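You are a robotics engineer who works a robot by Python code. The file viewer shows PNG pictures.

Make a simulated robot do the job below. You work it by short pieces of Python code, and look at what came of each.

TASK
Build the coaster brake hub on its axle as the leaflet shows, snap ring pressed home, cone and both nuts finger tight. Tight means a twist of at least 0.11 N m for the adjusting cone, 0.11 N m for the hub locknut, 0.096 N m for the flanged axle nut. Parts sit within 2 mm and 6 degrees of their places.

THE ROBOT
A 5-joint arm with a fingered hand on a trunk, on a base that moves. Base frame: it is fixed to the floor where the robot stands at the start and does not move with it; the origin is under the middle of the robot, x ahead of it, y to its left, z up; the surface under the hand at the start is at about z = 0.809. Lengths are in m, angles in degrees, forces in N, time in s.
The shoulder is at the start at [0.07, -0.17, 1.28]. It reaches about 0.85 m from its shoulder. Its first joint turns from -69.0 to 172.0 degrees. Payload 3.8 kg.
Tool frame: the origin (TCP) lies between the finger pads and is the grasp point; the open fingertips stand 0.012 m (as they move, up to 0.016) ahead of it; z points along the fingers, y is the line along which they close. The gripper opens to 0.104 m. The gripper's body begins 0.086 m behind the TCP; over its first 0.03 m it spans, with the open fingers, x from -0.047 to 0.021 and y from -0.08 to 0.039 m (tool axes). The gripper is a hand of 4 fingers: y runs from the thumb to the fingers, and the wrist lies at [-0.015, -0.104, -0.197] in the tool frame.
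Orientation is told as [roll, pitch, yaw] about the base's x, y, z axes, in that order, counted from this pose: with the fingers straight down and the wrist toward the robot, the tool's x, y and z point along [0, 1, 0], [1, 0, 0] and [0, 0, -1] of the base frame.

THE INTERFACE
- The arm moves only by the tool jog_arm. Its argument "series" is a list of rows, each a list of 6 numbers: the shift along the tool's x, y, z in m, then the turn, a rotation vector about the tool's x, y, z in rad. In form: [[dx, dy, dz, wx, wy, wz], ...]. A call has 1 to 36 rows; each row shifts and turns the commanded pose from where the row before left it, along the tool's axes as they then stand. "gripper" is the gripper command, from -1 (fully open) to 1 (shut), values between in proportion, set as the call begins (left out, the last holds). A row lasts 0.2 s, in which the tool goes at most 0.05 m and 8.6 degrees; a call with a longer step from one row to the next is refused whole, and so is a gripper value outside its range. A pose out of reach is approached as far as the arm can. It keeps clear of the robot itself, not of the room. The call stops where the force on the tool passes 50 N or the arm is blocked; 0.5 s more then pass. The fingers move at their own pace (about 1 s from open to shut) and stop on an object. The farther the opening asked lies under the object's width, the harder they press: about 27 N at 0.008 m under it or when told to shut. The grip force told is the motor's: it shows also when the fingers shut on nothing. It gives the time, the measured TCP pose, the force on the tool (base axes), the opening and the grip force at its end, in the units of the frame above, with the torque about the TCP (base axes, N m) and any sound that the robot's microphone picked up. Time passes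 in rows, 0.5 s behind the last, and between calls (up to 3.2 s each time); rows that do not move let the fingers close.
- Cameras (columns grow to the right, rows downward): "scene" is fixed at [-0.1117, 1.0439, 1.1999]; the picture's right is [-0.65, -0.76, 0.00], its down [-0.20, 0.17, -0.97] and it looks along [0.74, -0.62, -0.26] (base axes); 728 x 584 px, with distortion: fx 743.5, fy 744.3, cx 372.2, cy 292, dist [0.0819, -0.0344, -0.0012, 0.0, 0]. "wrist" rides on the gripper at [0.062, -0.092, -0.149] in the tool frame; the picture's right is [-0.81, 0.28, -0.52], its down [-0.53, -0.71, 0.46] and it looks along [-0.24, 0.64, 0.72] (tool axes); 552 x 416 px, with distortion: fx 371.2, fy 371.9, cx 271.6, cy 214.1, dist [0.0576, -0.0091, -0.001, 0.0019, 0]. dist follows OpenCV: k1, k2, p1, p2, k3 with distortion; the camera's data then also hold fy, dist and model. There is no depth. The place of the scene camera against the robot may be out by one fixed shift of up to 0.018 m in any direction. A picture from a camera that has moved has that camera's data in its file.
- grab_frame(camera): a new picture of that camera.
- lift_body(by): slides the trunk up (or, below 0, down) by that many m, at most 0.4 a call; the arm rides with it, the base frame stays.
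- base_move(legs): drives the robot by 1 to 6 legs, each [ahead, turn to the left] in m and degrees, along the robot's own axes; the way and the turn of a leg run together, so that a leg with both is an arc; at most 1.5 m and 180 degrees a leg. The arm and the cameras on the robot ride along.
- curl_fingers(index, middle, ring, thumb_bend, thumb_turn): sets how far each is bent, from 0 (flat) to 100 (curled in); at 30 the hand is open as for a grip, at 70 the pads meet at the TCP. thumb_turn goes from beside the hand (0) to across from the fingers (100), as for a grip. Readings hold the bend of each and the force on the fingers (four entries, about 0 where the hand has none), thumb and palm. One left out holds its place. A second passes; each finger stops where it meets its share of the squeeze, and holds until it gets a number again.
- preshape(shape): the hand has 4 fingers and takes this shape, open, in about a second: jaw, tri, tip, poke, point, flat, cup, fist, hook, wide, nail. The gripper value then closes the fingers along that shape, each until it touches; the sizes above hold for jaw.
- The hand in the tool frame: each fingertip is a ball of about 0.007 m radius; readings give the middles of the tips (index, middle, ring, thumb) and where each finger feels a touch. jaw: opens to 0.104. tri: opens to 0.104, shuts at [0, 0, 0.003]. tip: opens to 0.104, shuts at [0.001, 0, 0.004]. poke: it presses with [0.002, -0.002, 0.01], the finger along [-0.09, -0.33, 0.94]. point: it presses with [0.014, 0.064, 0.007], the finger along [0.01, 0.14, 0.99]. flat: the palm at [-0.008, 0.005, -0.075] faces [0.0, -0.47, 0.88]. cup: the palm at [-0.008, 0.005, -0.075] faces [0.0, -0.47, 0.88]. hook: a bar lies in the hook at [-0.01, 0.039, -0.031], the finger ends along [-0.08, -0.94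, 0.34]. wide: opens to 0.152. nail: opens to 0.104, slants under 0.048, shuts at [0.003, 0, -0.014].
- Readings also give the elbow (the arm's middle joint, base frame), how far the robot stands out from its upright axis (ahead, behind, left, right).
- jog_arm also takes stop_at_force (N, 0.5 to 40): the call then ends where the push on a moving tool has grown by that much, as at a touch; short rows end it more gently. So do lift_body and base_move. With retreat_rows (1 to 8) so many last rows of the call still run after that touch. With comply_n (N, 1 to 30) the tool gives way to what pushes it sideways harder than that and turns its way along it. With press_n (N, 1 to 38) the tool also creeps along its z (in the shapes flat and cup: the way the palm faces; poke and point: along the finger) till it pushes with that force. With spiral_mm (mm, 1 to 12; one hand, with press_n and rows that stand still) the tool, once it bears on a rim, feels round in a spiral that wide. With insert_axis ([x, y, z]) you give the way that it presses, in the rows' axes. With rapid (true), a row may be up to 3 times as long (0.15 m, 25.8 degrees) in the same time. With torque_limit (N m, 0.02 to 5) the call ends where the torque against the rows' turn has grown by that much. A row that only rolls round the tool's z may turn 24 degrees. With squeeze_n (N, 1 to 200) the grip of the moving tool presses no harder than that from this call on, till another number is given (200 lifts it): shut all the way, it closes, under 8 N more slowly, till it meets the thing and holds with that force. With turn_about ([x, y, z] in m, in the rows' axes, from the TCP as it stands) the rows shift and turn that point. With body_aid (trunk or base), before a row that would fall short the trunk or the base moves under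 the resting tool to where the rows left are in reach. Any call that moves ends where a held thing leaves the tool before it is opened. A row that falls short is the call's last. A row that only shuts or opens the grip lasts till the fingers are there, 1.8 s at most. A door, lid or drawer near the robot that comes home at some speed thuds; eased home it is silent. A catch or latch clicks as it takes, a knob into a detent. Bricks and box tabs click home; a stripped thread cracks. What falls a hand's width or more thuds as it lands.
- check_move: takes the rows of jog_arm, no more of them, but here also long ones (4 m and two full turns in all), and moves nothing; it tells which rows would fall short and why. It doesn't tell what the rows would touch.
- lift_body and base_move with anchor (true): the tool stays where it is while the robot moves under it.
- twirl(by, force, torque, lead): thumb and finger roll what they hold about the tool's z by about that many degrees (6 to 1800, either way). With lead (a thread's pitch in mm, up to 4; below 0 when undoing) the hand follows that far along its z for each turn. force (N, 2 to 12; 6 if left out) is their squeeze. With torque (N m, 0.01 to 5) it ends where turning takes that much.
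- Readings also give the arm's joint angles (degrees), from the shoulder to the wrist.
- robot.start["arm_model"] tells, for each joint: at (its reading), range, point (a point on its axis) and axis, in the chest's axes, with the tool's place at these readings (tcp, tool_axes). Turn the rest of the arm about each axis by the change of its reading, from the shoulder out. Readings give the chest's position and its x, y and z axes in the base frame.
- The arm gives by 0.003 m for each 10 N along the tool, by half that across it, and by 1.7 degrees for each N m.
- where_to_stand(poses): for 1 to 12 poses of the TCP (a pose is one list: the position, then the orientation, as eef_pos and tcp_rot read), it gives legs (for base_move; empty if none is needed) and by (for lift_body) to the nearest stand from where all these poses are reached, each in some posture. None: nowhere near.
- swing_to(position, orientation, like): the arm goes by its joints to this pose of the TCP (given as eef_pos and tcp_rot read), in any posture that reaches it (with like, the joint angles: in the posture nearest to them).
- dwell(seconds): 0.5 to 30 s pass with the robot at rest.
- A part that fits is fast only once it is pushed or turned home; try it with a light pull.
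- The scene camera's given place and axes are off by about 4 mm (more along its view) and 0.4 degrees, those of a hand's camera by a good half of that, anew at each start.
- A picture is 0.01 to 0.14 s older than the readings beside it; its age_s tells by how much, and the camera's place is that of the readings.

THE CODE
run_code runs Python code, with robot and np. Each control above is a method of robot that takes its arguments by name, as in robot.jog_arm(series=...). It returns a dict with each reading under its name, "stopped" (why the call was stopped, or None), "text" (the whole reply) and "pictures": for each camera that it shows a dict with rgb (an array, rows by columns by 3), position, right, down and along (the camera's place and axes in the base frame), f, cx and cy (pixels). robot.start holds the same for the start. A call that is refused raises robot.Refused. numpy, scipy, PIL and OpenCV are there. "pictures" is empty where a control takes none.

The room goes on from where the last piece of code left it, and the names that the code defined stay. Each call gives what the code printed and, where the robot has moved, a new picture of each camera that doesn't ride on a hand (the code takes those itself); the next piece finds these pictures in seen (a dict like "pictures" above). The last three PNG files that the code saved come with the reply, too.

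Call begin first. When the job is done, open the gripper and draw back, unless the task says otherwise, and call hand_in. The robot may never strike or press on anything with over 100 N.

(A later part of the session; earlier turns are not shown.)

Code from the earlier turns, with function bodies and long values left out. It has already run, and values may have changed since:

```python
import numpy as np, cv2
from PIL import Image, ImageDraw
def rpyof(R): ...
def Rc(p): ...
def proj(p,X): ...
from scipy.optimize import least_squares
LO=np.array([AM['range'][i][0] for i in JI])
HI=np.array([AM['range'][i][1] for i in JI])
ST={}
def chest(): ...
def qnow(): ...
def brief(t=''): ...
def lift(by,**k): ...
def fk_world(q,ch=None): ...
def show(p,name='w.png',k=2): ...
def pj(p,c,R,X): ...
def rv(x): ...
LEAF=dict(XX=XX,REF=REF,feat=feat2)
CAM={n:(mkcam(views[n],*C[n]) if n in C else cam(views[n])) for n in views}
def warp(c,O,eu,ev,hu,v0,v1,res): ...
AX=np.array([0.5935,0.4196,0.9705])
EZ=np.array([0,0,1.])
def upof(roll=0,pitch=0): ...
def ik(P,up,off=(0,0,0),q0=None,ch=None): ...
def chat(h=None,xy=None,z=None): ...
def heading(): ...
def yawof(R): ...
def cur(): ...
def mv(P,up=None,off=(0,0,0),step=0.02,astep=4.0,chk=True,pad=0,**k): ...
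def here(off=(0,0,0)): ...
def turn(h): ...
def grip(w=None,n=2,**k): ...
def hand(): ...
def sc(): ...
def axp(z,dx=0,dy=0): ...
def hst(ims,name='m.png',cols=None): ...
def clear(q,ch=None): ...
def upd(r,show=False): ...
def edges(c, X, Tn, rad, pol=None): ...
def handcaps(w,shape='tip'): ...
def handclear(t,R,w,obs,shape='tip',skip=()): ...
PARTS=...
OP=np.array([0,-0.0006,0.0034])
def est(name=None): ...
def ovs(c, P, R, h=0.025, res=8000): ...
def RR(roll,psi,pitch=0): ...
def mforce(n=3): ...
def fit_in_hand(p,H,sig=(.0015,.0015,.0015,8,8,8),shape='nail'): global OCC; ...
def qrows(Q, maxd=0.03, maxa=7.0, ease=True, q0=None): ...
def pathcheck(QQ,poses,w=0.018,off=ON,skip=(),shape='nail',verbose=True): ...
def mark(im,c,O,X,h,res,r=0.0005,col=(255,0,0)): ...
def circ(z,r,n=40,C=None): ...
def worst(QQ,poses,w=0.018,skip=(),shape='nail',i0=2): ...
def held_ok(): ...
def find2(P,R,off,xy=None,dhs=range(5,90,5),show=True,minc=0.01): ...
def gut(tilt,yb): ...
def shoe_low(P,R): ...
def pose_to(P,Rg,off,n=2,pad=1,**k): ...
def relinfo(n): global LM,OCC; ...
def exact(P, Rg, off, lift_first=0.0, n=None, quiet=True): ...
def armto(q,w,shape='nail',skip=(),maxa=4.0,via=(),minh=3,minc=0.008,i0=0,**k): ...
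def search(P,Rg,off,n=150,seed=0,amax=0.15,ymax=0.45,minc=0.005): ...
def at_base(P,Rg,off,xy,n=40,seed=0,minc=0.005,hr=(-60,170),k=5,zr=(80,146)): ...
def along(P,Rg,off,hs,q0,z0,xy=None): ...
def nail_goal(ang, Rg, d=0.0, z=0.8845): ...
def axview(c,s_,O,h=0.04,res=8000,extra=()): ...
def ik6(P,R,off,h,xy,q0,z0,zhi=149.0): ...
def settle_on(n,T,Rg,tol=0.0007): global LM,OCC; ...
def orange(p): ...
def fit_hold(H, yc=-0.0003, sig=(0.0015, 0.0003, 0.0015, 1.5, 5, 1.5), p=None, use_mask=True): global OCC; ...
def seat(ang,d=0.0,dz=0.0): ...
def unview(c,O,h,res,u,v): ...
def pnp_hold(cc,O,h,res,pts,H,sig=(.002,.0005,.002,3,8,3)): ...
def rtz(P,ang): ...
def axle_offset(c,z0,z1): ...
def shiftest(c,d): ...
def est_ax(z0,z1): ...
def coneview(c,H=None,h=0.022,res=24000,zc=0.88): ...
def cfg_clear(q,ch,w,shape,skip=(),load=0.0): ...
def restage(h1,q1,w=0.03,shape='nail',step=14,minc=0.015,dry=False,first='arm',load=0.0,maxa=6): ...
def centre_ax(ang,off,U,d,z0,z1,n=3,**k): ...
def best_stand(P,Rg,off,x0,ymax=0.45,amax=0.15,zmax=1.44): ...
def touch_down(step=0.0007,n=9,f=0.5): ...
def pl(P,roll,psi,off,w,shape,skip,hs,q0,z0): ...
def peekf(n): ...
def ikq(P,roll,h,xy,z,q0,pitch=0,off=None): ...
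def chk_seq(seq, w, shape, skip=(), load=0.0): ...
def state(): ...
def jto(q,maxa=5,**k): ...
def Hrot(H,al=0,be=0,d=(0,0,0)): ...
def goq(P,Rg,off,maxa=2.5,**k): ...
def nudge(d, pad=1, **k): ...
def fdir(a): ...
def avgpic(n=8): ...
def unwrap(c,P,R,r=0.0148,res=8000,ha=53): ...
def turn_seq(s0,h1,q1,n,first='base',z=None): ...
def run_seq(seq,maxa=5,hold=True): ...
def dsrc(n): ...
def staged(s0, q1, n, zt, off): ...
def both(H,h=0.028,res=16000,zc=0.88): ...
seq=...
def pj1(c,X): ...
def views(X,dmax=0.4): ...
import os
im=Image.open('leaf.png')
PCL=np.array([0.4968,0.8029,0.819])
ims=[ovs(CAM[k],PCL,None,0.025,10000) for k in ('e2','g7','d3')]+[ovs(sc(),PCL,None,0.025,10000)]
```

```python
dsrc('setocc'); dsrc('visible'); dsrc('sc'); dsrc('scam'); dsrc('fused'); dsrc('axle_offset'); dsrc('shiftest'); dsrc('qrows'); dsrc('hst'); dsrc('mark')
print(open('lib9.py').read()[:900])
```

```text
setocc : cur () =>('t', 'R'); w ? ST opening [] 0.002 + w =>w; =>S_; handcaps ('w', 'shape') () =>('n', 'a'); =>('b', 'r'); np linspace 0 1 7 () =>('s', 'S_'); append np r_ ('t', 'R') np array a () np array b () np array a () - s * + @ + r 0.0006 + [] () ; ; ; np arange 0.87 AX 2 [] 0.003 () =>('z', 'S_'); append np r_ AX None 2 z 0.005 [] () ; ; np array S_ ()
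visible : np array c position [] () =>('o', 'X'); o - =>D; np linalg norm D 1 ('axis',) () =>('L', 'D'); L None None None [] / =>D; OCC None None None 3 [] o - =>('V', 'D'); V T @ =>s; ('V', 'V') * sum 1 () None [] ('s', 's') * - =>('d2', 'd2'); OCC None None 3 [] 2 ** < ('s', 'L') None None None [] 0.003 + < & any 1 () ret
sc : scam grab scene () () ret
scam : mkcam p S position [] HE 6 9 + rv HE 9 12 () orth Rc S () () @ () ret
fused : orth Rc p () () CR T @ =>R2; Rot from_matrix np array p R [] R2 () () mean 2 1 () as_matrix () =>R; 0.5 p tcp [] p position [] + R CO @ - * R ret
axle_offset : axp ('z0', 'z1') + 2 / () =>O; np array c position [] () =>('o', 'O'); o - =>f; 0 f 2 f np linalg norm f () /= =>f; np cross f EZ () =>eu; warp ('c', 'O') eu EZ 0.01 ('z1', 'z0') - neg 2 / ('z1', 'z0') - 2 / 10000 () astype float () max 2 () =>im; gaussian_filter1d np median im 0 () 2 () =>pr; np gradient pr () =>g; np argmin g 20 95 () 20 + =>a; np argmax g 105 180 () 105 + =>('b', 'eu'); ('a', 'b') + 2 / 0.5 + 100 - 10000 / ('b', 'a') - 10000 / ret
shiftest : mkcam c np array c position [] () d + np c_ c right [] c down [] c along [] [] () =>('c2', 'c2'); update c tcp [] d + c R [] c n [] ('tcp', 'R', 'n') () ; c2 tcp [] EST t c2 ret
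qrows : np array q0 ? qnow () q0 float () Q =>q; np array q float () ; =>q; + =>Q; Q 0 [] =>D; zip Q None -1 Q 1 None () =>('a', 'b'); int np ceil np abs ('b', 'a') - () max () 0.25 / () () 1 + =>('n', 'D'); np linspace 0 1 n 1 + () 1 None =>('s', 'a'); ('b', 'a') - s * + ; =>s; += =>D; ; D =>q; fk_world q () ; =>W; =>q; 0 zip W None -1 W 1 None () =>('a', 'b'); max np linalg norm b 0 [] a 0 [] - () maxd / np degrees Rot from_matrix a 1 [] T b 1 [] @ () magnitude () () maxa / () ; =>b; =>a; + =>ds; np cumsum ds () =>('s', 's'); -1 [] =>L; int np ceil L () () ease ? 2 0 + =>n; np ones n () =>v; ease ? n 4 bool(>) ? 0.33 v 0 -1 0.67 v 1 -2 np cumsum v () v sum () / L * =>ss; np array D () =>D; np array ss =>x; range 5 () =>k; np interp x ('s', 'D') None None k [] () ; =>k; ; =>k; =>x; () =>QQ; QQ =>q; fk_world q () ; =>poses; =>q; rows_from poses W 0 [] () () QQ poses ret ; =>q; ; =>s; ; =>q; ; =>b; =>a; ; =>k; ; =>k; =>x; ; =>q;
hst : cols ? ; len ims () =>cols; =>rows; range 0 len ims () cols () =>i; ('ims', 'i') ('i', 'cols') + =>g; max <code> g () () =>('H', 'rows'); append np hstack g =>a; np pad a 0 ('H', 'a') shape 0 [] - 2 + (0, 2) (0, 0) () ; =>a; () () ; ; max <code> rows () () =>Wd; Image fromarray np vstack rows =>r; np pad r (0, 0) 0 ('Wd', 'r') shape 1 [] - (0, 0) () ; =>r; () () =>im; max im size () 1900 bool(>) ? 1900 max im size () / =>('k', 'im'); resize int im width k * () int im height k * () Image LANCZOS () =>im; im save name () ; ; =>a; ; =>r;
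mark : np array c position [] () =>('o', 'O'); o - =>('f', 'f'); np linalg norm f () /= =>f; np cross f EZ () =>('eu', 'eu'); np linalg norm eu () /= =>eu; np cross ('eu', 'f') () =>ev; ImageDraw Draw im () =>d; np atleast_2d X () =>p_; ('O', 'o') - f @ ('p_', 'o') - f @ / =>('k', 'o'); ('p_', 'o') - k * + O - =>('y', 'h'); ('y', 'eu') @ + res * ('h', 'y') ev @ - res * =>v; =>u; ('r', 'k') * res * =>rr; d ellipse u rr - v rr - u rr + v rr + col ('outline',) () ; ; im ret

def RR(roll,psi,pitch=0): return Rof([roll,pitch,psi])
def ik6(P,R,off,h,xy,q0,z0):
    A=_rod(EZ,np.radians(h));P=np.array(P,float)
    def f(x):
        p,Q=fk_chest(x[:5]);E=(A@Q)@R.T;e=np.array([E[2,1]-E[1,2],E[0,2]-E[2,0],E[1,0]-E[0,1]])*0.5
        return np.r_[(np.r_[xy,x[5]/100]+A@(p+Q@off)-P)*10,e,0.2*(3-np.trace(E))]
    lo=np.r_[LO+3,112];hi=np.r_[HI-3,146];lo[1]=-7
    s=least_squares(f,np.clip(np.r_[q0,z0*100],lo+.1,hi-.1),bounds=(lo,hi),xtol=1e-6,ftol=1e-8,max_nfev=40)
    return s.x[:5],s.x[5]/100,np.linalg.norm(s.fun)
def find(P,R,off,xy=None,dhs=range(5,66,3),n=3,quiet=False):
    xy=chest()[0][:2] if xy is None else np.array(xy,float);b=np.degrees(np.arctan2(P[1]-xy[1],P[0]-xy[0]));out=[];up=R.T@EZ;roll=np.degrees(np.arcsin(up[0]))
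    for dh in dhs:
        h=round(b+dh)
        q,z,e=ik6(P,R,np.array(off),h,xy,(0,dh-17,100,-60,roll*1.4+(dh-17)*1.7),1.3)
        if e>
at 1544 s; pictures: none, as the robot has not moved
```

```python
code=r'''
from matplotlib.path import Path as _MP
''' if False else ''
code=r'''
def inpoly(poly,r,z):
    poly=np.asarray(poly,float); ins=np.zeros(r.shape,bool)
    for (r1,z1),(r2,z2) in zip(poly,np.roll(poly,-1,0)):
        if z1==z2: continue
        ins^=((z1>z)!=(z2>z))&(r<r1+(z-z1)*(r2-r1)/(z2-z1))
    return ins
PROF={}
def defprof(name,poly,rings,sil):
    # poly: closed profile (r,z) in mm; rings: (r,z) of edges that show; sil: (r0,z0,r1,z1) outer walls
    PROF[name]=dict(poly=np.array(poly,float)*1e-3,rings=np.array(rings,float).reshape(-1,2)*1e-3,sil=np.array(sil,float).reshape(-1,4)*1e-3)
def hidden(o,X,solids,skip=0.0012):
    D=o-X; L=np.linalg.norm(D,axis=1); D=D/L[:,None]; hid=np.zeros(len(X),bool)
    s=np.r_[np.arange(skip,0.02,0.0006),np.arange(0.02,0.13,0.001)]
    for n,P,R in solids:
        pl_=PROF[n]['poly']; Y=((X[:,None]+s[None,:,None]*D[:,None])-P)@R
        r=np.hypot(Y[...,0],Y[...,1]); z=Y[...,2]
        m=(r<pl_[:,0].max())&(z>pl_[:,1].min())&(z<pl_[:,1].max())&(s[None]<L[:,None]-0.01)
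        ins=np.zeros(r.shape,bool)
        if m.any(): ins[m]=inpoly(pl_,r[m]+0.00008,z[m])&inpoly(pl_,np.maximum(r[m]-0.00008,1e-6),z[m])
        hid|=ins.any(1)
    return hid
def rev_pts(n,P,R,o,dens=0.0011):
    # contour points in the part's frame, and tangent points
    pr=PROF[n]; X=[]; T=[]
    for r,z in pr['rings']:
        k=int(np.clip(2*np.pi*r/dens,16,72)); a=np.arange(k)*2*np.pi/k
        X.append(np.c_[r*np.cos(a),r*np.sin(a),np.full(k,z)]); T.append(np.c_[r*np.cos(a+.02),r*np.sin(a+.02),np.full(k,z)])
    ol=R.T@(o-P); b=np.arctan2(ol[1],ol[0]); d=np.hypot(ol[0],ol[1])
    for r0,z0,r1,z1 in pr['sil']:
        k=int(np.clip(abs(z1-z0)/dens,2,40)); s=(np.arange(k)+.5)/k; r=r0+(r1-r0)*s; z=z0+(z1-z0)*s; sl=(r1-r0)/(z1-z0)
        ca=np.clip((r+sl*(ol[2]-z))/d,-1,1); 
        for sg in (1,-1):
            a=b+sg*np.arccos(ca); X.append(np.c_[r*np.cos(a),r*np.sin(a),z]); T.append(np.c_[(r+sl*3e-4)*np.cos(a),(r+sl*3e-4)*np.sin(a),z+3e-4])
    return np.vstack(X),np.vstack(T)
OCCH=np.zeros((0,4))
def sethand(shape,w=None,grow=0.001):
    global OCCH
    t,R=cur(); w=ST['opening'] if w is None else w; S_=[]
    for n,a,b,r in handcaps(w,shape):
        for s in np.linspace(0,1,8): S_.append(np.r_[t+R@(np.array(a)+(np.array(b)-np.array(a))*s),r+grow])
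    OCCH=np.array(S_)
def handhid(o,X):
    if not len(OCCH): return np.zeros(len(X),bool)
    D=X-o; L=np.linalg.norm(D,axis=1); D=D/L[:,None]; V=OCCH[:,:3]-o; s=D@V.T; d2=(V*V).sum(1)[None]-s*s
    return ((d2<OCCH[:,3]**2)&(s<L[:,None]+0.004)).any(1)
def vis_pts(c,n,P,R,others=(),hand=True):
    o=np.array(c['position']); X,T=rev_pts(n,P,R,o); Xw=X@R.T+P
    v=~hidden(o,Xw,[(n,P,R)]+list(others))
    if hand: v&=~handhid(o,Xw)
    return X[v],T[v]
def fitgen(terms,sig,rads=(4,2.5,1.5,1.2),s0=0.35):
    # terms: list of (camera, function x->(n,P,R), function x->others, hand)
    sig=np.array(sig,float); x=np.zeros(len(sig)); J=None
    for rad in rads:
        E=[]
        for c,fp,fo,hd in terms:
            n,P,R=fp(x); X,T=vis_pts(c,n,P,R,fo(x),hd)
            if len(X)<3: E.append(None); continue
            Xw=X@R.T+P; nn,e,w=edges(c,Xw,(T@R.T+P,Xw+[1e-4,2e-4,3e-4]),rad); E.append((X,nn,e,w))
        def f(y):
            r=[]
            for (c,fp,fo,hd),e_ in zip(terms,E):
                if e_ is None: continue
                X,nn,e,w=e_; n,P,R=fp(y*sig)
                d=((pj(c,np.array(c['position']),Rc(c),X@R.T+P)-e)*nn).sum(1)/s0
                r.append(w*np.sign(d)*np.sqrt(np.log1p(d*d))*0.6)
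            return np.concatenate(r+[y])
        s=least_squares(f,x/sig); x=s.x*sig; J=s.jac
    C=np.linalg.inv(J.T@J)*np.outer(sig,sig)
    return x,C
I3=np.eye(3)
def fitpart(n,P,cams,R=None,sig=(0.002,0.002,0.001,0.2,0.2),others=(),hand=True,rads=(5,3,2,1.5,1.2)):
    R=I3 if R is None else R; P=np.array(P,float); sg=np.r_[sig[:3],np.radians(sig[3:])]
    fp=lambda x:(n,P+x[:3],rv(np.r_[x[3:5],0])@R)
    x,C=fitgen([(c,fp,lambda x:others,hand) for c in cams],sg,rads)
    _,P2,R2=fp(x); print(n,np.round(P2,4),'d',np.round(x[:3]*1e3,1),'sd',np.round(np.sqrt(np.diag(C))[:3]*1e3,2),'tilt',np.round(np.degrees(x[3:5]),1))
    return P2,R2
def ovr(c,O,solids,h=0.025,res=12000,hand=True,cols=((0,60,255),(255,0,0),(0,200,0)),gam=1,extra=None):
    O=np.array(O,float); o=np.array(c['position']); f=O-o; f/=np.linalg.norm(f); eu=np.cross(f,EZ); eu/=np.linalg.norm(eu); ev=np.cross(eu,f)
    a=warp(c,O,eu,ev,h,-h,h,res)
    if gam!=1: a=(255*(np.clip(a,0,255)/255.)**gam)
    im=Image.fromarray(np.asarray(a).astype(np.uint8))
    for i,(n,P,R) in enumerate(solids):
        X,T=vis_pts(c,n,P,R,[s for j,s in enumerate(solids) if j!=i],hand)
        if len(X): mark(im,c,O,X@R.T+P,h,res,0.00007,cols[min(i,len(cols)-1)])
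    if extra is not None: mark(im,c,O,extra,h,res,0.0003,(255,0,255))
    return np.array(im)
'''
open('lib11.py','w').write(code); exec(code,globals())
defprof('clutch',[(4.9,-18.5),(9.5,-18.5),(10,-14),(14.2,-13),(14.2,-0.6),(13.6,0),(9.8,0),(8.7,-1.2),(8.7,-13),(4.9,-13)],[(14.1,-0.4),(8.7,-1.2),(14.2,-13),(4.9,-13),(9.6,-18.5)],[(14.2,-1,14.2,-12.5)])
cs=[CAM[k] for k in ('e2','g7','d3')]+[sc()]
P,R=fitpart('clutch',[0.4968,0.8029,0.828],cs,hand=False)
hst([ovr(c,P-[0,0,0.009],[('clutch',P,R)],0.022,10500,hand=False,gam=0.6) for c in cs],'a.png')
```

```text
clutch [0.4959 0.8017 0.8283] d [-0.9 -1.2  0.3] sd [0.05 0.06 0.08] tilt [ 0.3 -0.3]
at 1544 s; pictures: a.png
```

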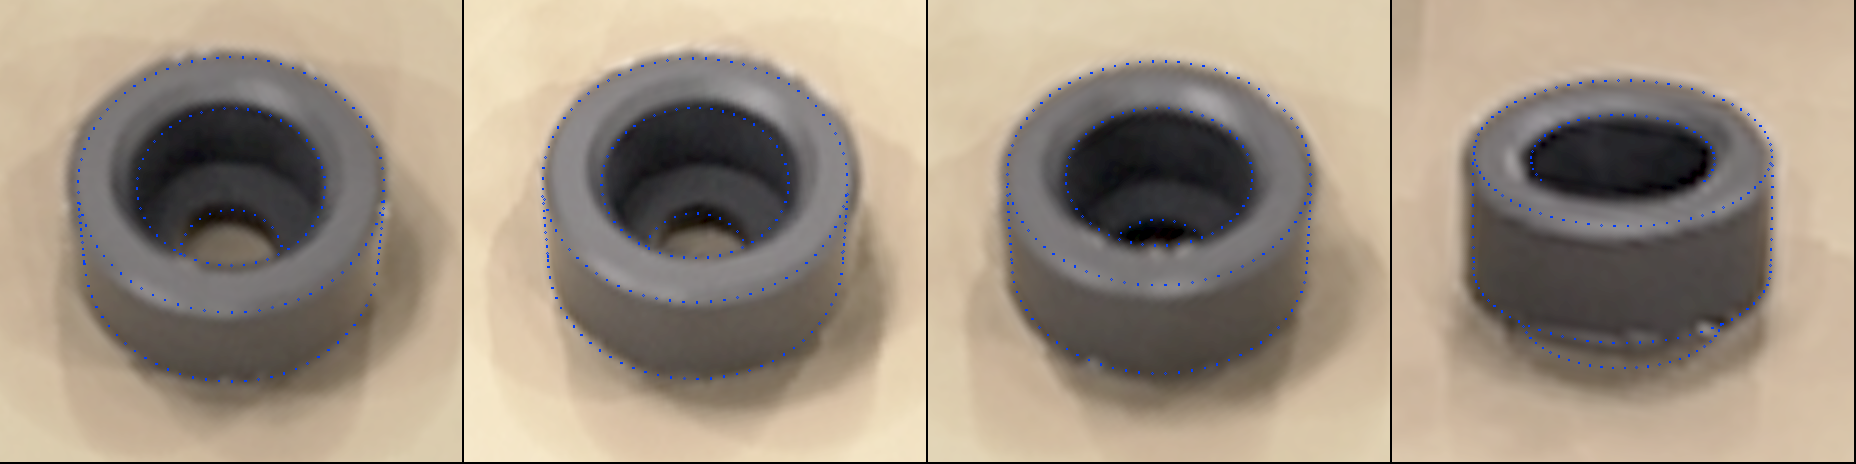

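```python
defprof('clutch',[(4.8,-18.5),(9.5,-18.5),(10,-14.5),(14.7,-13),(14.7,-1),(13.7,0),(10.2,0),(9.0,-1.5),(9.0,-14),(4.8,-14)],[(14.6,-0.9),(9.0,-1.5),(14.7,-13),(4.8,-14)],[(14.7,-1.5,14.7,-12.5)])
defprof('axle',[(0,880),(4.3,880),(4.3,969.7),(3.6,970.5),(0,970.5)],[(4.1,970.0)],[(4.3,896,4.3,969)])
defprof('shoes',[(10,868.5),(14.9,868.5),(14.9,894),(10,894)],[(14.9,894)],[(14.9,870,14.9,893)])
AX0=np.array([AX[0],AX[1],0.0])
PCL,_=fitpart('clutch',P,cs,hand=False)
def table(P,roll,off,xy,zs,hs,pitch=0,w=0.035,shape='tri',skip=(),q0=(5,20,90,-70,0)):
    for z in zs:
        q=np.array(q0,float)
        for h in hs:
            ch=chat(h,xy,z); q1,e,R=ik(np.array(P,float),upof(roll,pitch),np.array(off),q,ch)
            if e<1e-3:
                q=q1; p,R=fk_world(q,ch)
                print('z %.2f h %d psi %.0f'%(z,h,yawof(R)),np.round(q).tolist(),'m %.0f'%np.minimum(q-LO,HI-q).min(),clear(q,ch),handclear(p,R,w,PARTS,shape,skip)[:2])
xy=chest()[0][:2]
print('pick'); table(PCL-[0,0,0.005],0,OP,xy,(1.3,1.4),(50,58,66,74),skip=('clutch',))
print('place'); table(axp(0.905),0,OP,xy,(1.3,1.4),(8,16,24,32),skip=('shoes',))
for roll in (0,8,15,25):
    Rg=RR(roll,0); print(roll,handclear(axp(0.905)-Rg@OP,Rg,0.03,PARTS,'tri',('shoes','cone')),handclear(axp(0.905)-Rg@OP,Rg,0.03,PARTS,'tip',('shoes','cone')))
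```

```text
clutch [0.496  0.8022 0.828 ] d [ 0.1  0.5 -0.3] sd [0.05 0.05 0.08] tilt [ 0.1 -0.1]
pick
z 1.30 h 50 psi 60 [10.0, -7.0, 96.0, -70.0, -11.0] m 16 (0.076, 'wrist-table') [(18.3, 'thumb1', 'pegc'), (20.3, 'thumb0', 'pegc')]
z 1.30 h 58 psi 55 [6.0, 2.0, 101.0, -71.0, 4.0] m 25 (0.076, 'wrist-table') [(20.0, 'thumb1', 'pegc'), (22.0, 'thumb0', 'pegc')]
z 1.30 h 66 psi 50 [2.0, 12.0, 106.0, -72.0, 20.0] m 35 (0.076, 'wrist-table') [(21.6, 'middle0', 'cage1'), (21.6, 'middle1', 'cage1')]
z 1.30 h 74 psi 44 [-4.0, 22.0, 110.0, -74.0, 38.0] m 34 (0.076, 'wrist-table') [(20.3, 'middle0', 'cage1'), (20.3, 'middle1', 'cage1')]
z 1.40 h 50 psi 58 [10.0, -6.0, 76.0, -49.0, -9.0] m 17 (0.076, 'wrist-table') [(18.8, 'thumb1', 'pegc'), (20.8, 'thumb0', 'pegc')]
z 1.40 h 58 psi 55 [6.0, 2.0, 82.0, -51.0, 3.0] m 25 (0.076, 'wrist-table') [(19.8, 'thumb1', 'pegc'), (21.8, 'thumb0', 'pegc')]
z 1.40 h 66 psi 53 [1.0, 10.0, 86.0, -51.0, 16.0] m 33 (0.076, 'wrist-table') [(20.8, 'thumb1', 'pegc'), (22.5, 'middle0', 'cage1')]
z 1.40 h 74 psi 51 [-5.0, 18.0, 90.0, -52.0, 30.0] m 41 (0.076, 'wrist-table') [(21.8, 'middle0', 'cage1'), (21.8, 'middle1', 'cage1')]
place
z 1.30 h 8 psi 19 [10.0, -7.0, 114.0, -87.0, -12.0] m 16 (0.041, 'wrist-axle') [(8.6, 'thumb2', 'axle'), (11.4, 'thumb0', 'axle')]
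z 1.30 h 16 psi 12 [6.0, 3.0, 119.0, -88.0, 5.0] m 25 (0.041, 'wrist-axle') [(8.6, 'thumb2', 'axle'), (11.4, 'thumb0', 'axle')]
z 1.30 h 24 psi 4 [2.0, 14.0, 123.0, -90.0, 24.0] m 21 (0.041, 'wrist-axle') [(8.6, 'thumb2', 'axle'), (11.4, 'thumb0', 'axle')]
z 1.30 h 32 psi -5 [-4.0, 25.0, 127.0, -94.0, 45.0] m 17 (0.041, 'wrist-axle') [(8.6, 'thumb2', 'axle'), (11.4, 'thumb0', 'axle')]
z 1.40 h 8 psi 17 [5.0, -6.0, 99.0, -67.0, -10.0] m 17 (0.041, 'wrist-axle') [(8.6, 'thumb2', 'axle'), (11.4, 'thumb0', 'axle')]
z 1.40 h 16 psi 13 [1.0, 3.0, 104.0, -68.0, 4.0] m 26 (0.041, 'wrist-axle') [(8.6, 'thumb2', 'axle'), (11.4, 'thumb0', 'axle')]
z 1.40 h 24 psi 9 [-4.0, 12.0, 108.0, -69.0, 20.0] m 35 (0.041, 'wrist-axle') [(8.6, 'thumb2', 'axle'), (11.4, 'thumb0', 'axle')]
z 1.40 h 32 psi 5 [-11.0, 22.0, 112.0, -70.0, 38.0] m 32 (0.041, 'wrist-axle') [(8.6, 'thumb2', 'axle'), (11.4, 'thumb0', 'axle')]
0 [(8.3, 'thumb2', 'axle'), (8.9, 'thumb0', 'axle'), (11.8, 'middle0', 'axle')] [(-3.5, 'middle0', 'axle'), (-3.1, 'middle1', 'axle'), (8.3, 'thumb2', 'axle')]
8 [(8.9, 'thumb0', 'axle'), (8.9, 'thumb2', 'axle'), (11.8, 'middle0', 'axle')] [(1.7, 'middle0', 'axle'), (1.7, 'middle1', 'axle'), (8.9, 'thumb0', 'axle')]
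15 [(8.9, 'thumb0', 'axle'), (11.6, 'thumb2', 'axle'), (11.7, 'middle0', 'axle')] [(5.8, 'middle0', 'axle'), (5.8, 'middle1', 'axle'), (8.9, 'thumb0', 'axle')]
25 [(8.9, 'thumb0', 'axle'), (11.4, 'middle0', 'axle'), (12.4, 'index0', 'axle')] [(8.9, 'thumb0', 'axle'), (10.9, 'index0', 'axle'), (11.2, 'middle0', 'axle')]
at 1544 s; pictures: none, as the robot has not moved
```

```python
code=r'''
def shape(s):
    r=upd(robot.preshape(shape=s)); return r
def travel(P,roll,h,zt,off,w,shp,zs=1.02,pitch=0,dry=False,q0=None,maxa=6,skip=(),ztr=None,minc=0.012):
    # up, turn, over, down; ends with the point off at P and the chest at zt
    P=np.array(P,float); U=upof(roll,pitch); h0,xy,z0,q=state(); off=np.array(off,float)
    ztr=min(1.48,max(z0,zt,zt+zs-P[2])) if ztr is None else ztr
    p0=here(off); seq=[(h0,xy,z0,q),(h0,xy,ztr,q)]
    u0=cur()[1].T@EZ
    za=p0[2]+ztr-z0; qa=q
    if za<zs-0.005:
        for z_ in np.linspace(za,zs,int(np.ceil((zs-za)/0.04))+1)[1:]:
            qa,e,_=ik(np.r_[p0[:2],z_],u0,off,qa,chat(h0,xy,ztr)); seq.append((h0,xy,ztr,qa))
    qf,e,Rf=ik(P,U,off,(5,10,95,-60,10) if q0 is None else q0,chat(h,xy,zt)); assert e<2e-3,('unreachable',qf,e)
    zb=P[2]+ztr-zt; dn=[]; qb=qf
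    if zb<zs-0.005:
        for z_ in np.linspace(zb,zs,int(np.ceil((zs-zb)/0.04))+1)[1:]:
            dn.append(qb); qb,e,_=ik(np.r_[P[:2],z_],U,off,qb,chat(h,xy,ztr))
    n=max(1,int(np.ceil(np.abs(qb-qa).max()/35))) if abs(h-h0)>3 else 1
    best=None
    for first in ('arm','base'):
        s2=seq+turn_seq((h0,xy,ztr,qa),h,qb,n,first)[1:]+[(h,xy,ztr,x) for x in dn[::-1]]
        wst,zm=chk_seq(s2[len(seq)-1:],w,shp,skip)
        if best is None or wst[0]>best[0][0]: best=(wst,zm,s2)
    wst,zm,s2=best; s2=s2+[(h,xy,zt,qf)]
    print('travel',wst,zm,'psi',round(yawof(Rf),1),'q',np.round(qf).tolist(),'end',chk_seq(s2[-2:],w,shp,skip)[0][:3])
    if dry: return s2
    assert wst[0]>minc
    zc=z0
    for hh,_,zz,qq in s2[1:]:
        if zz>zc+0.002: lift(zz-chest()[0][2]); zc=zz
        if np.abs(qq-qnow()).max()>1.0:
            if jto(qq,maxa).get('stopped'): return False
        if abs(hh-heading())>1.2:
            turn(hh)
            if ST['stopped']: return False
        if zz<zc-0.002:
            lift(zz-chest()[0][2]); zc=zz
            if ST['stopped']: return False
    brief(); return True
def place_xy(P,U,off,tol=0.0005,n=3,dz=None):
    # bring the point off over P (camera-aided pose), at the present height or dz above P
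    for i in range(n+1):
        c=est(); e=np.array(P)[:2]-here(off)[:2]
        if np.abs(e).max()<tol or i==n: break
        mv(here(off)+np.r_[e*(1 if i==0 else 0.7),0],U,off,pad=1,step=0.01,chk=False)
    return c
'''
open('lib12.py','w').write(code); exec(code,globals())
shape('tri'); grip(0.045,n=3); hand()
s2=travel(PCL+[0,0,0.06],5,60,1.44,OP,0.045,'tri',zs=0.97,dry=True)
for s in s2: print(round(s[0]),round(s[2],3),np.round(s[3]),np.round(fk_world(s[3],chat(*s[:3]))[0],3))
```

```text
op 0.0446 g 0.0 ff [0.1, 0.1, 0.1, 0.0, 0.0, 0.0] bend [53.0, 53.0, 95.0, 53.0, 100.0] tips [[9.1, 28.8, 3.7], [-9.1, 28.2, 4.4], [-25.0, -6.9, -56.6], [0.3, -30.8, 2.8]] {}
travel (0.0775, (77.5, 'middle0', 'driver'), (0.196, 'wrist-driver'), [0.524, 0.739, 0.943]) 0.931 psi 47.3 q [4.0, 4.0, 89.0, -55.0, 16.0] end (0.0516, (51.6, 'middle0', 'clutch'), (0.14, 'wrist-table'))
84 1.484 [   5.   30.   75. -105.  100.] [0.566 0.728 0.931]
84 1.48 [   5.   30.   75. -105.  100.] [0.566 0.728 0.927]
84 1.48 [   2.   32.   83. -107.   95.] [0.565 0.728 0.95 ]
84 1.48 [  -2.   34.   92. -106.   88.] [0.565 0.728 0.973]
84 1.48 [ -0.  24.  94. -92.  64.] [0.479 0.8   0.943]
76 1.48 [ -0.  24.  94. -92.  64.] [0.524 0.739 0.943]
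76 1.48 [  2.  15.  95. -78.  40.] [0.45  0.824 0.943]
68 1.48 [  2.  15.  95. -78.  40.] [0.499 0.767 0.943]
68 1.48 [  4.   5.  97. -64.  16.] [0.443 0.859 0.973]
60 1.48 [  4.   5.  97. -64.  16.] [0.497 0.802 0.973]
60 1.48 [  4.   5.  93. -60.  16.] [0.497 0.802 0.952]
60 1.48 [  4.   4.  89. -55.  16.] [0.497 0.802 0.931]
60 1.44 [  4.   4.  89. -55.  16.] [0.497 0.802 0.891]
at 1547 s; pictures: scene
```

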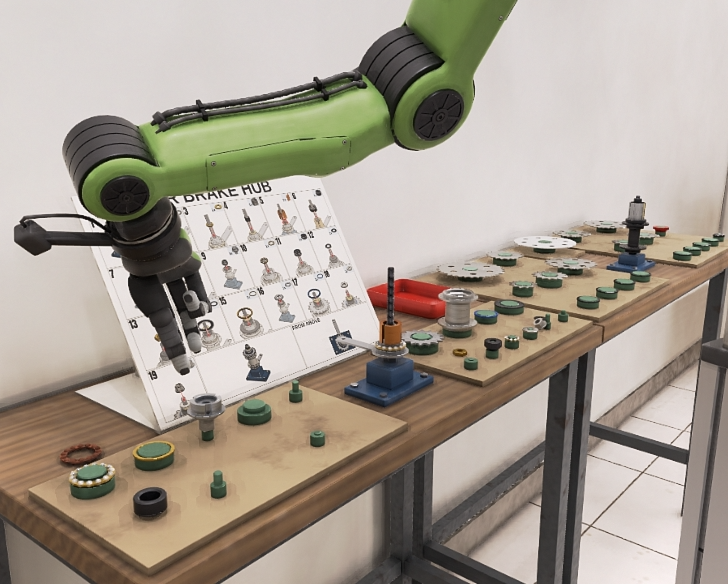

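```python
travel(PCL+[0,0,0.06],5,60,1.44,OP,0.045,'tri',zs=0.97)
c=est(); s_=sc(); sethand('tri'); print(c['n'])
PCL,_=fitpart('clutch',PCL,[c,s_],sig=(0.002,0.002,0.0003,0.1,0.1))
hst([ovr(x,PCL-[0,0,0.009],[('clutch',PCL,I3)],0.03,10000) for x in (c,s_)],'a.png'); show(c,'w.png',1)
```

```text
travel (0.0775, (77.5, 'middle0', 'driver'), (0.196, 'wrist-driver'), [0.524, 0.739, 0.943]) 0.931 psi 47.3 q [4.0, 4.0, 89.0, -55.0, 16.0] end (0.0516, (51.6, 'middle0', 'clutch'), (0.14, 'wrist-table'))
 t 1562.2 p [0.4964, 0.8017, 0.8892] rpy [4.9, 0.0, 47.3] F [0.8, 0.2, -0.1] T [-0.01, 0.0, 0.01] op 0.0446 g 0.0 q [3.6, 4.5, 88.4, -54.9, 15.7] base [0.0745, 0.452, 60.2] cz 1.4411
0
clutch [0.4959 0.8025 0.8283] d [-0.1  0.2  0.2] sd [0.1  0.06 0.11] tilt [-0. -0.]
at 1562 s; pictures: scene, a.png, w.png
```

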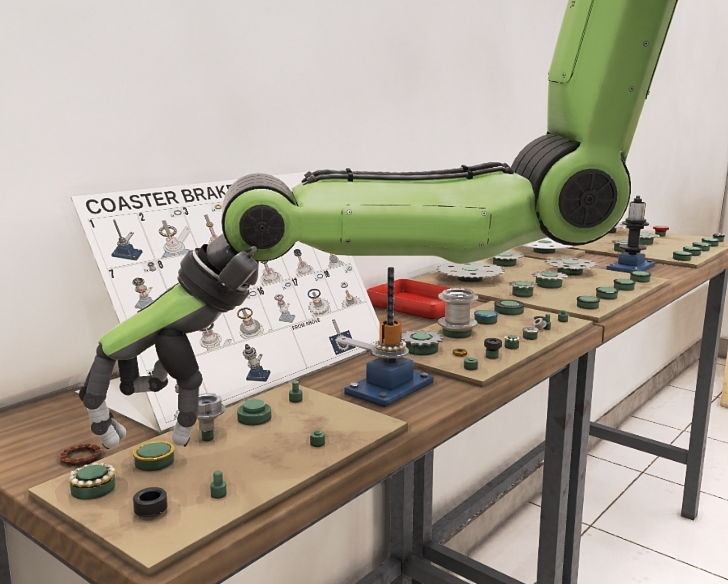

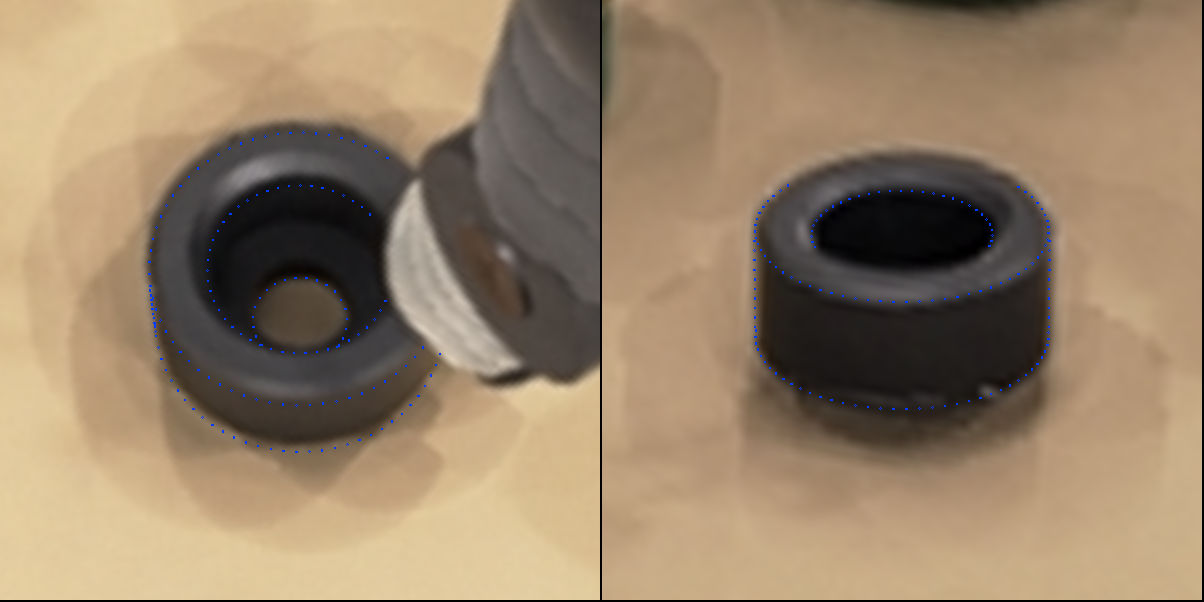

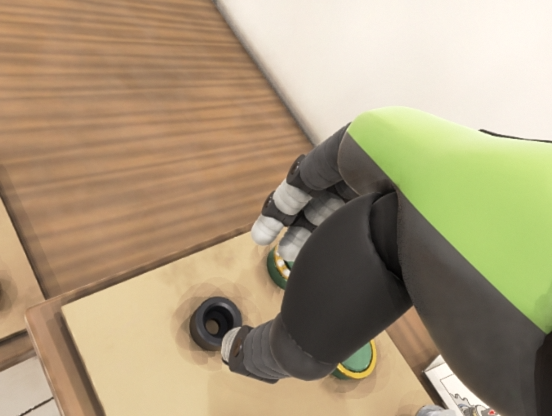

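```python
OT=np.array([0,0.0003,0.0036]); U5=upof(5)
lift(0.845-here(OT)[2]); c=place_xy(PCL,U5,OT); print(here(OT))
lift(0.8232-here(OT)[2],stop_at_force=3); c=est(); print(here(OT),rpyof(cur()[1]),mforce()); hand()
grip(None,n=6,squeeze_n=5); hand(); print(mforce())
c=est(); s_=sc(); sethand('tri')
P2,R2=fitpart('clutch',PCL,[c,s_],sig=(0.0015,0.0015,0.0005,1,1))
hst([ovr(x,PCL-[0,0,0.005],[('clutch',P2,R2)],0.035,10000) for x in (c,s_)],'a.png')
```

```text
[0.4958 0.8028 0.8458]
[0.4961 0.8032 0.8235] [ 5.0627  0.0489 47.3473] [-0.26  0.06  0.3 ]
op 0.0446 g 0.0 ff [0.0, 0.0, 0.0, 0.0, 0.0, 0.1] bend [53.0, 52.0, 95.0, 53.0, 100.0] tips [[9.1, 28.8, 3.7], [-9.4, 29.9, 4.2], [-25.0, -6.9, -56.6], [0.3, -30.8, 2.8]] {}
op 0.0222 g 4.3 ff [2.9, 2.6, 0.0, 0.0, 5.1, 0.1] bend [61.0, 61.0, 100.0, 61.0, 100.0] tips [[8.5, 17.9, 3.9], [-8.7, 19.6, 3.9], [-25.3, -4.6, -63.4], [0.5, -20.9, 2.9]] {'touch': [[0.0063, 0.0133, 0.0036], [-0.0068, 0.014, 0.0043], None, [-0.0006, -0.0147, 0.0022]]}
[-0.33  0.1  -0.07]
clutch [0.4951 0.8024 0.8289] d [-0.8 -0.1  0.7] sd [0.11 0.08 0.13] tilt [-0.8 -0.2]
at 1570 s; pictures: scene, a.png
```

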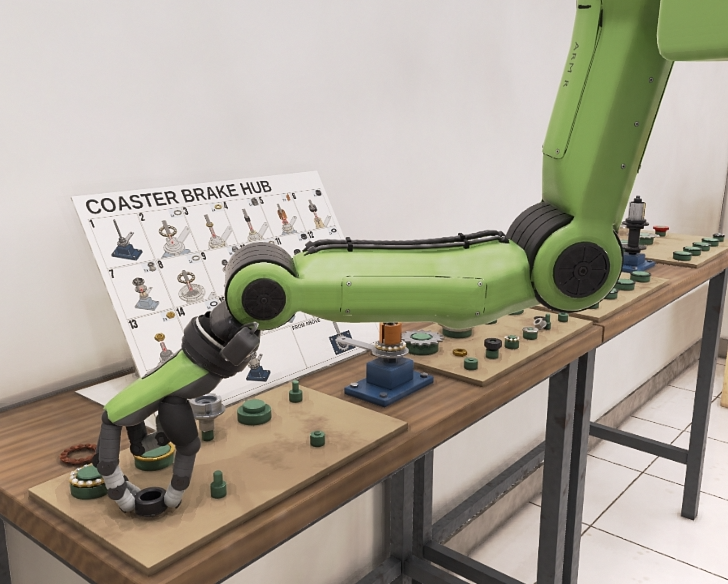

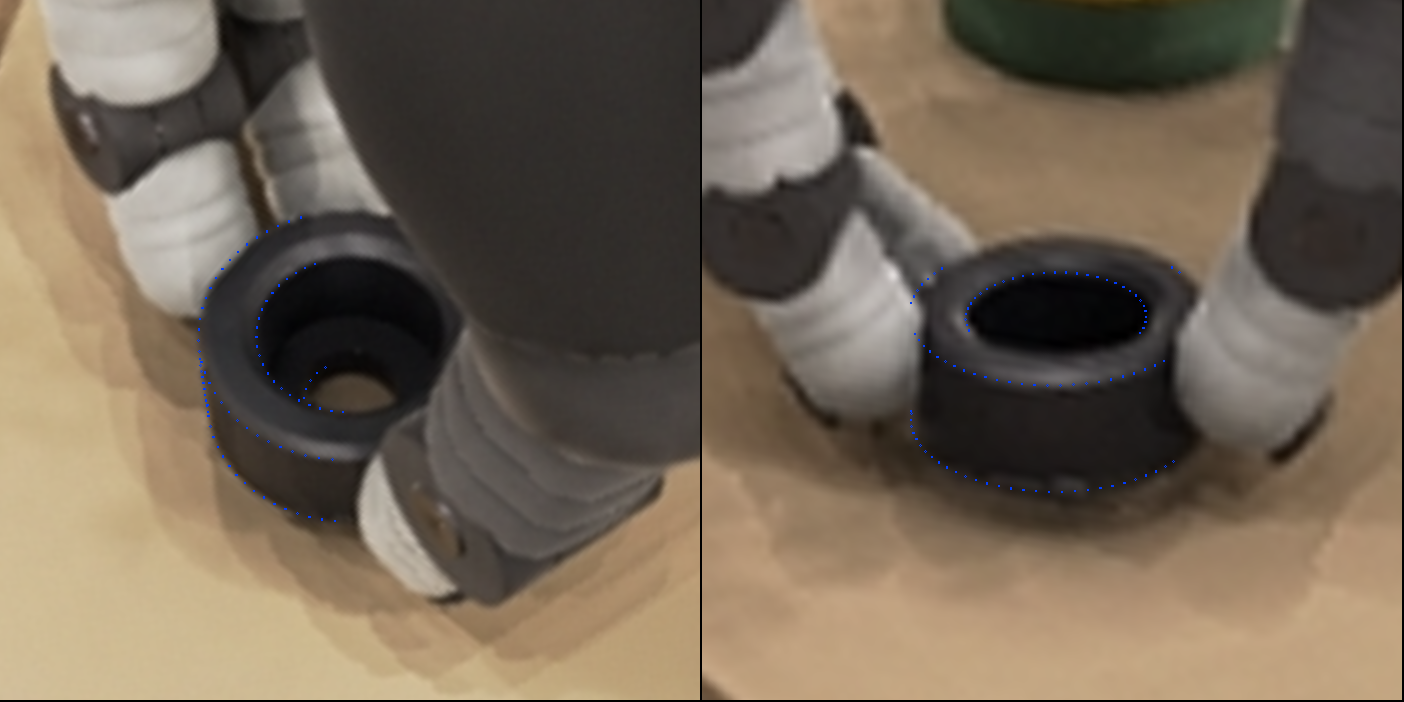

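```python
code=r'''
def tohold(P,R):
    t,Rt=cur(); return (Rt.T@(P-t),Rt.T@R)
def hw(H):
    t,Rt=cur(); return t+Rt@H[0],Rt@H[1]
def fithold(n,H,shp,c=None,sig=(0.0012,0.0012,0.0007,1,1),others=(),h=0.028,res=14000,gam=0.7,rads=(4,3,2,1.5,1.2)):
    c=est() if c is None else c; sethand(shp); P,R=hw(H)
    P2,R2=fitpart(n,P,[c],R,sig,others,rads=rads); H2=tohold(P2,R2)
    print('hold',np.round(H2[0]*1e3,1),'axis(world)',np.round(np.degrees(R2[:2,2]),1))
    return H2,ovr(c,P2,[(n,P2,R2)],h,res,gam=gam)
def ffs():
    tt=ST.get('touch') or []
    return ST['opening'],ST['finger forces'],[None if x is None else np.round(np.array(x)*1e3,1).tolist() for x in tt]
'''
open('lib13.py','w').write(code); exec(code,globals())
HK=tohold(P2,I3); print(HK[0])
lift(0.01); print(ffs()); lift(0.04); print(ffs())
HK,im=fithold('clutch',HK,'tri'); hst([im],'a.png')
PARTS.pop('clutch',None)
s2=travel(axp(1.0),5,18,1.46,HK[0],0.025,'tri',zs=1.02,dry=True)
for s in s2: print(round(s[0]),round(s[2],3),np.round(s[3]),np.round(fk_world(s[3],chat(*s[:3]))[0],3))
```

```text
[ 0.0007 -0.0009 -0.0022]
(0.0222, [3.0, 2.6, 0.0, 0.0, 5.3, 0.0], [[6.7, 11.9, 3.8], [-7.4, 13.5, 4.2], None, [-0.4, -14.9, 4.0]])
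(0.0224, [2.9, 2.7, 0.0, 0.0, 5.2, 0.1], [[6.0, 12.9, 4.4], [-7.5, 13.6, 3.9], None, [0.1, -15.1, 3.3]])
clutch [0.4948 0.8024 0.8779] d [ 0.2 -0.2  0.1] sd [0.31 0.19 0.58] tilt [-0.9  0.2]
hold [ 0.5 -0.9 -2.3] axis(world) [0.3 0.9]
travel (0.038, (38.0, 'middle0', 'axle'), (0.139, 'wrist-axle'), [0.594, 0.419, 1.018]) 1.018 psi 3.6 q [-0.0, 6.0, 110.0, -73.0, 18.0] end (0.02, (20.0, 'thumb0', 'axle'), (0.12, 'wrist-axle'))
60 1.426 [  4.   4.  89. -55.  16.] [0.495 0.804 0.876]
60 1.48 [  4.   4.  89. -55.  16.] [0.495 0.804 0.93 ]
60 1.48 [  3.   5.  95. -61.  16.] [0.496 0.803 0.959]
60 1.48 [  4.   5. 100. -67.  17.] [0.496 0.803 0.988]
60 1.48 [  5.   5. 105. -73.  17.] [0.496 0.803 1.018]
60 1.48 [ -0.   6. 110. -73.  18.] [0.482 0.777 1.018]
18 1.48 [ -0.   6. 110. -73.  18.] [0.594 0.419 1.018]
18 1.46 [ -0.   6. 110. -73.  18.] [0.594 0.419 0.998]
at 1572 s; pictures: scene, a.png
```

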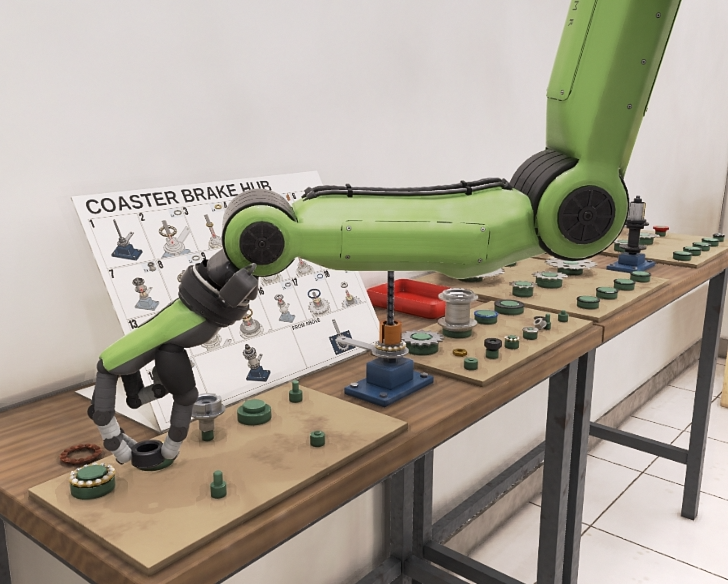

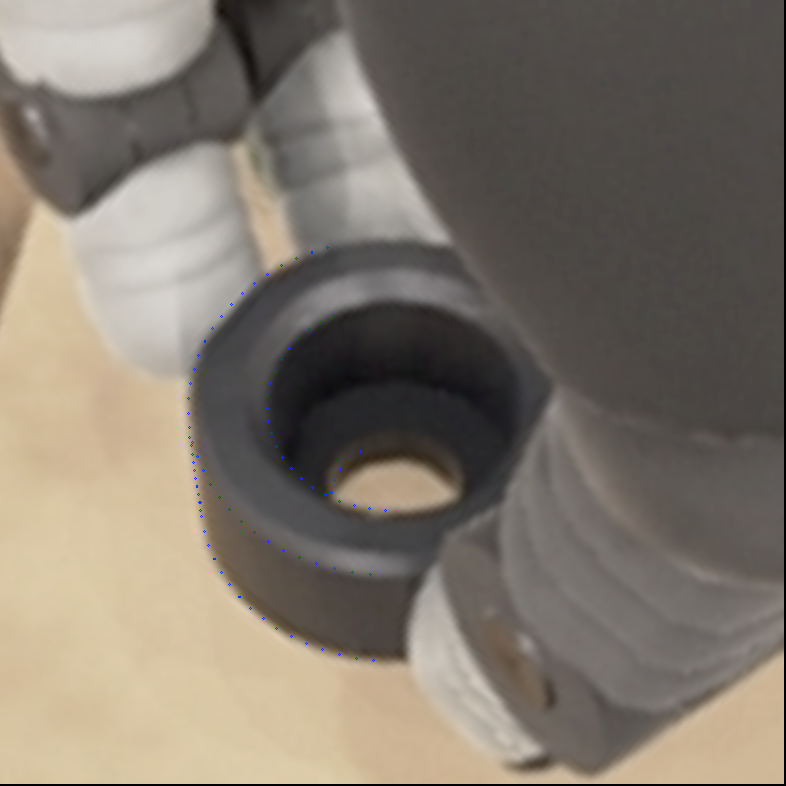

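```python
travel(axp(1.0),5,18,1.46,HK[0],0.025,'tri',zs=1.02); print(ffs())
c=est(); s_=sc(); sethand('tri'); print(c['n'],here(HK[0]))
STACK=[('axle',AX0,I3),('shoes',AX0,I3)]
P,R=hw(HK)
hst([ovr(x,axp(0.978),[('clutch',P,R)]+STACK,0.032,12000,cols=((0,60,255),(255,0,0))) for x in (c,s_)],'a.png'); show(c,'w.png',2)
```

```text
travel (0.038, (38.0, 'middle0', 'axle'), (0.139, 'wrist-axle'), [0.594, 0.419, 1.018]) 1.018 psi 3.6 q [-0.0, 6.0, 110.0, -73.0, 18.0] end (0.02, (20.0, 'thumb0', 'axle'), (0.12, 'wrist-axle'))
 t 1580.7 p [0.597, 0.4248, 0.9992] rpy [5.4, 0.0, 3.8] F [-0.5, -0.5, -0.8] T [0.01, 0.01, 0.03] op 0.0236 g 5.2 q [0.1, 5.8, 109.9, -73.1, 18.3] base [0.0772, 0.4534, 18.5] cz 1.463
(0.0236, [3.0, 2.8, 0.0, 0.0, 5.2, 0.0], [[7.0, 12.8, 3.3], [-6.4, 14.4, 4.4], None, [0.3, -14.7, 3.0]])
60 [0.595  0.4239 1.0019]
at 1581 s; pictures: scene, a.png, w.png
```

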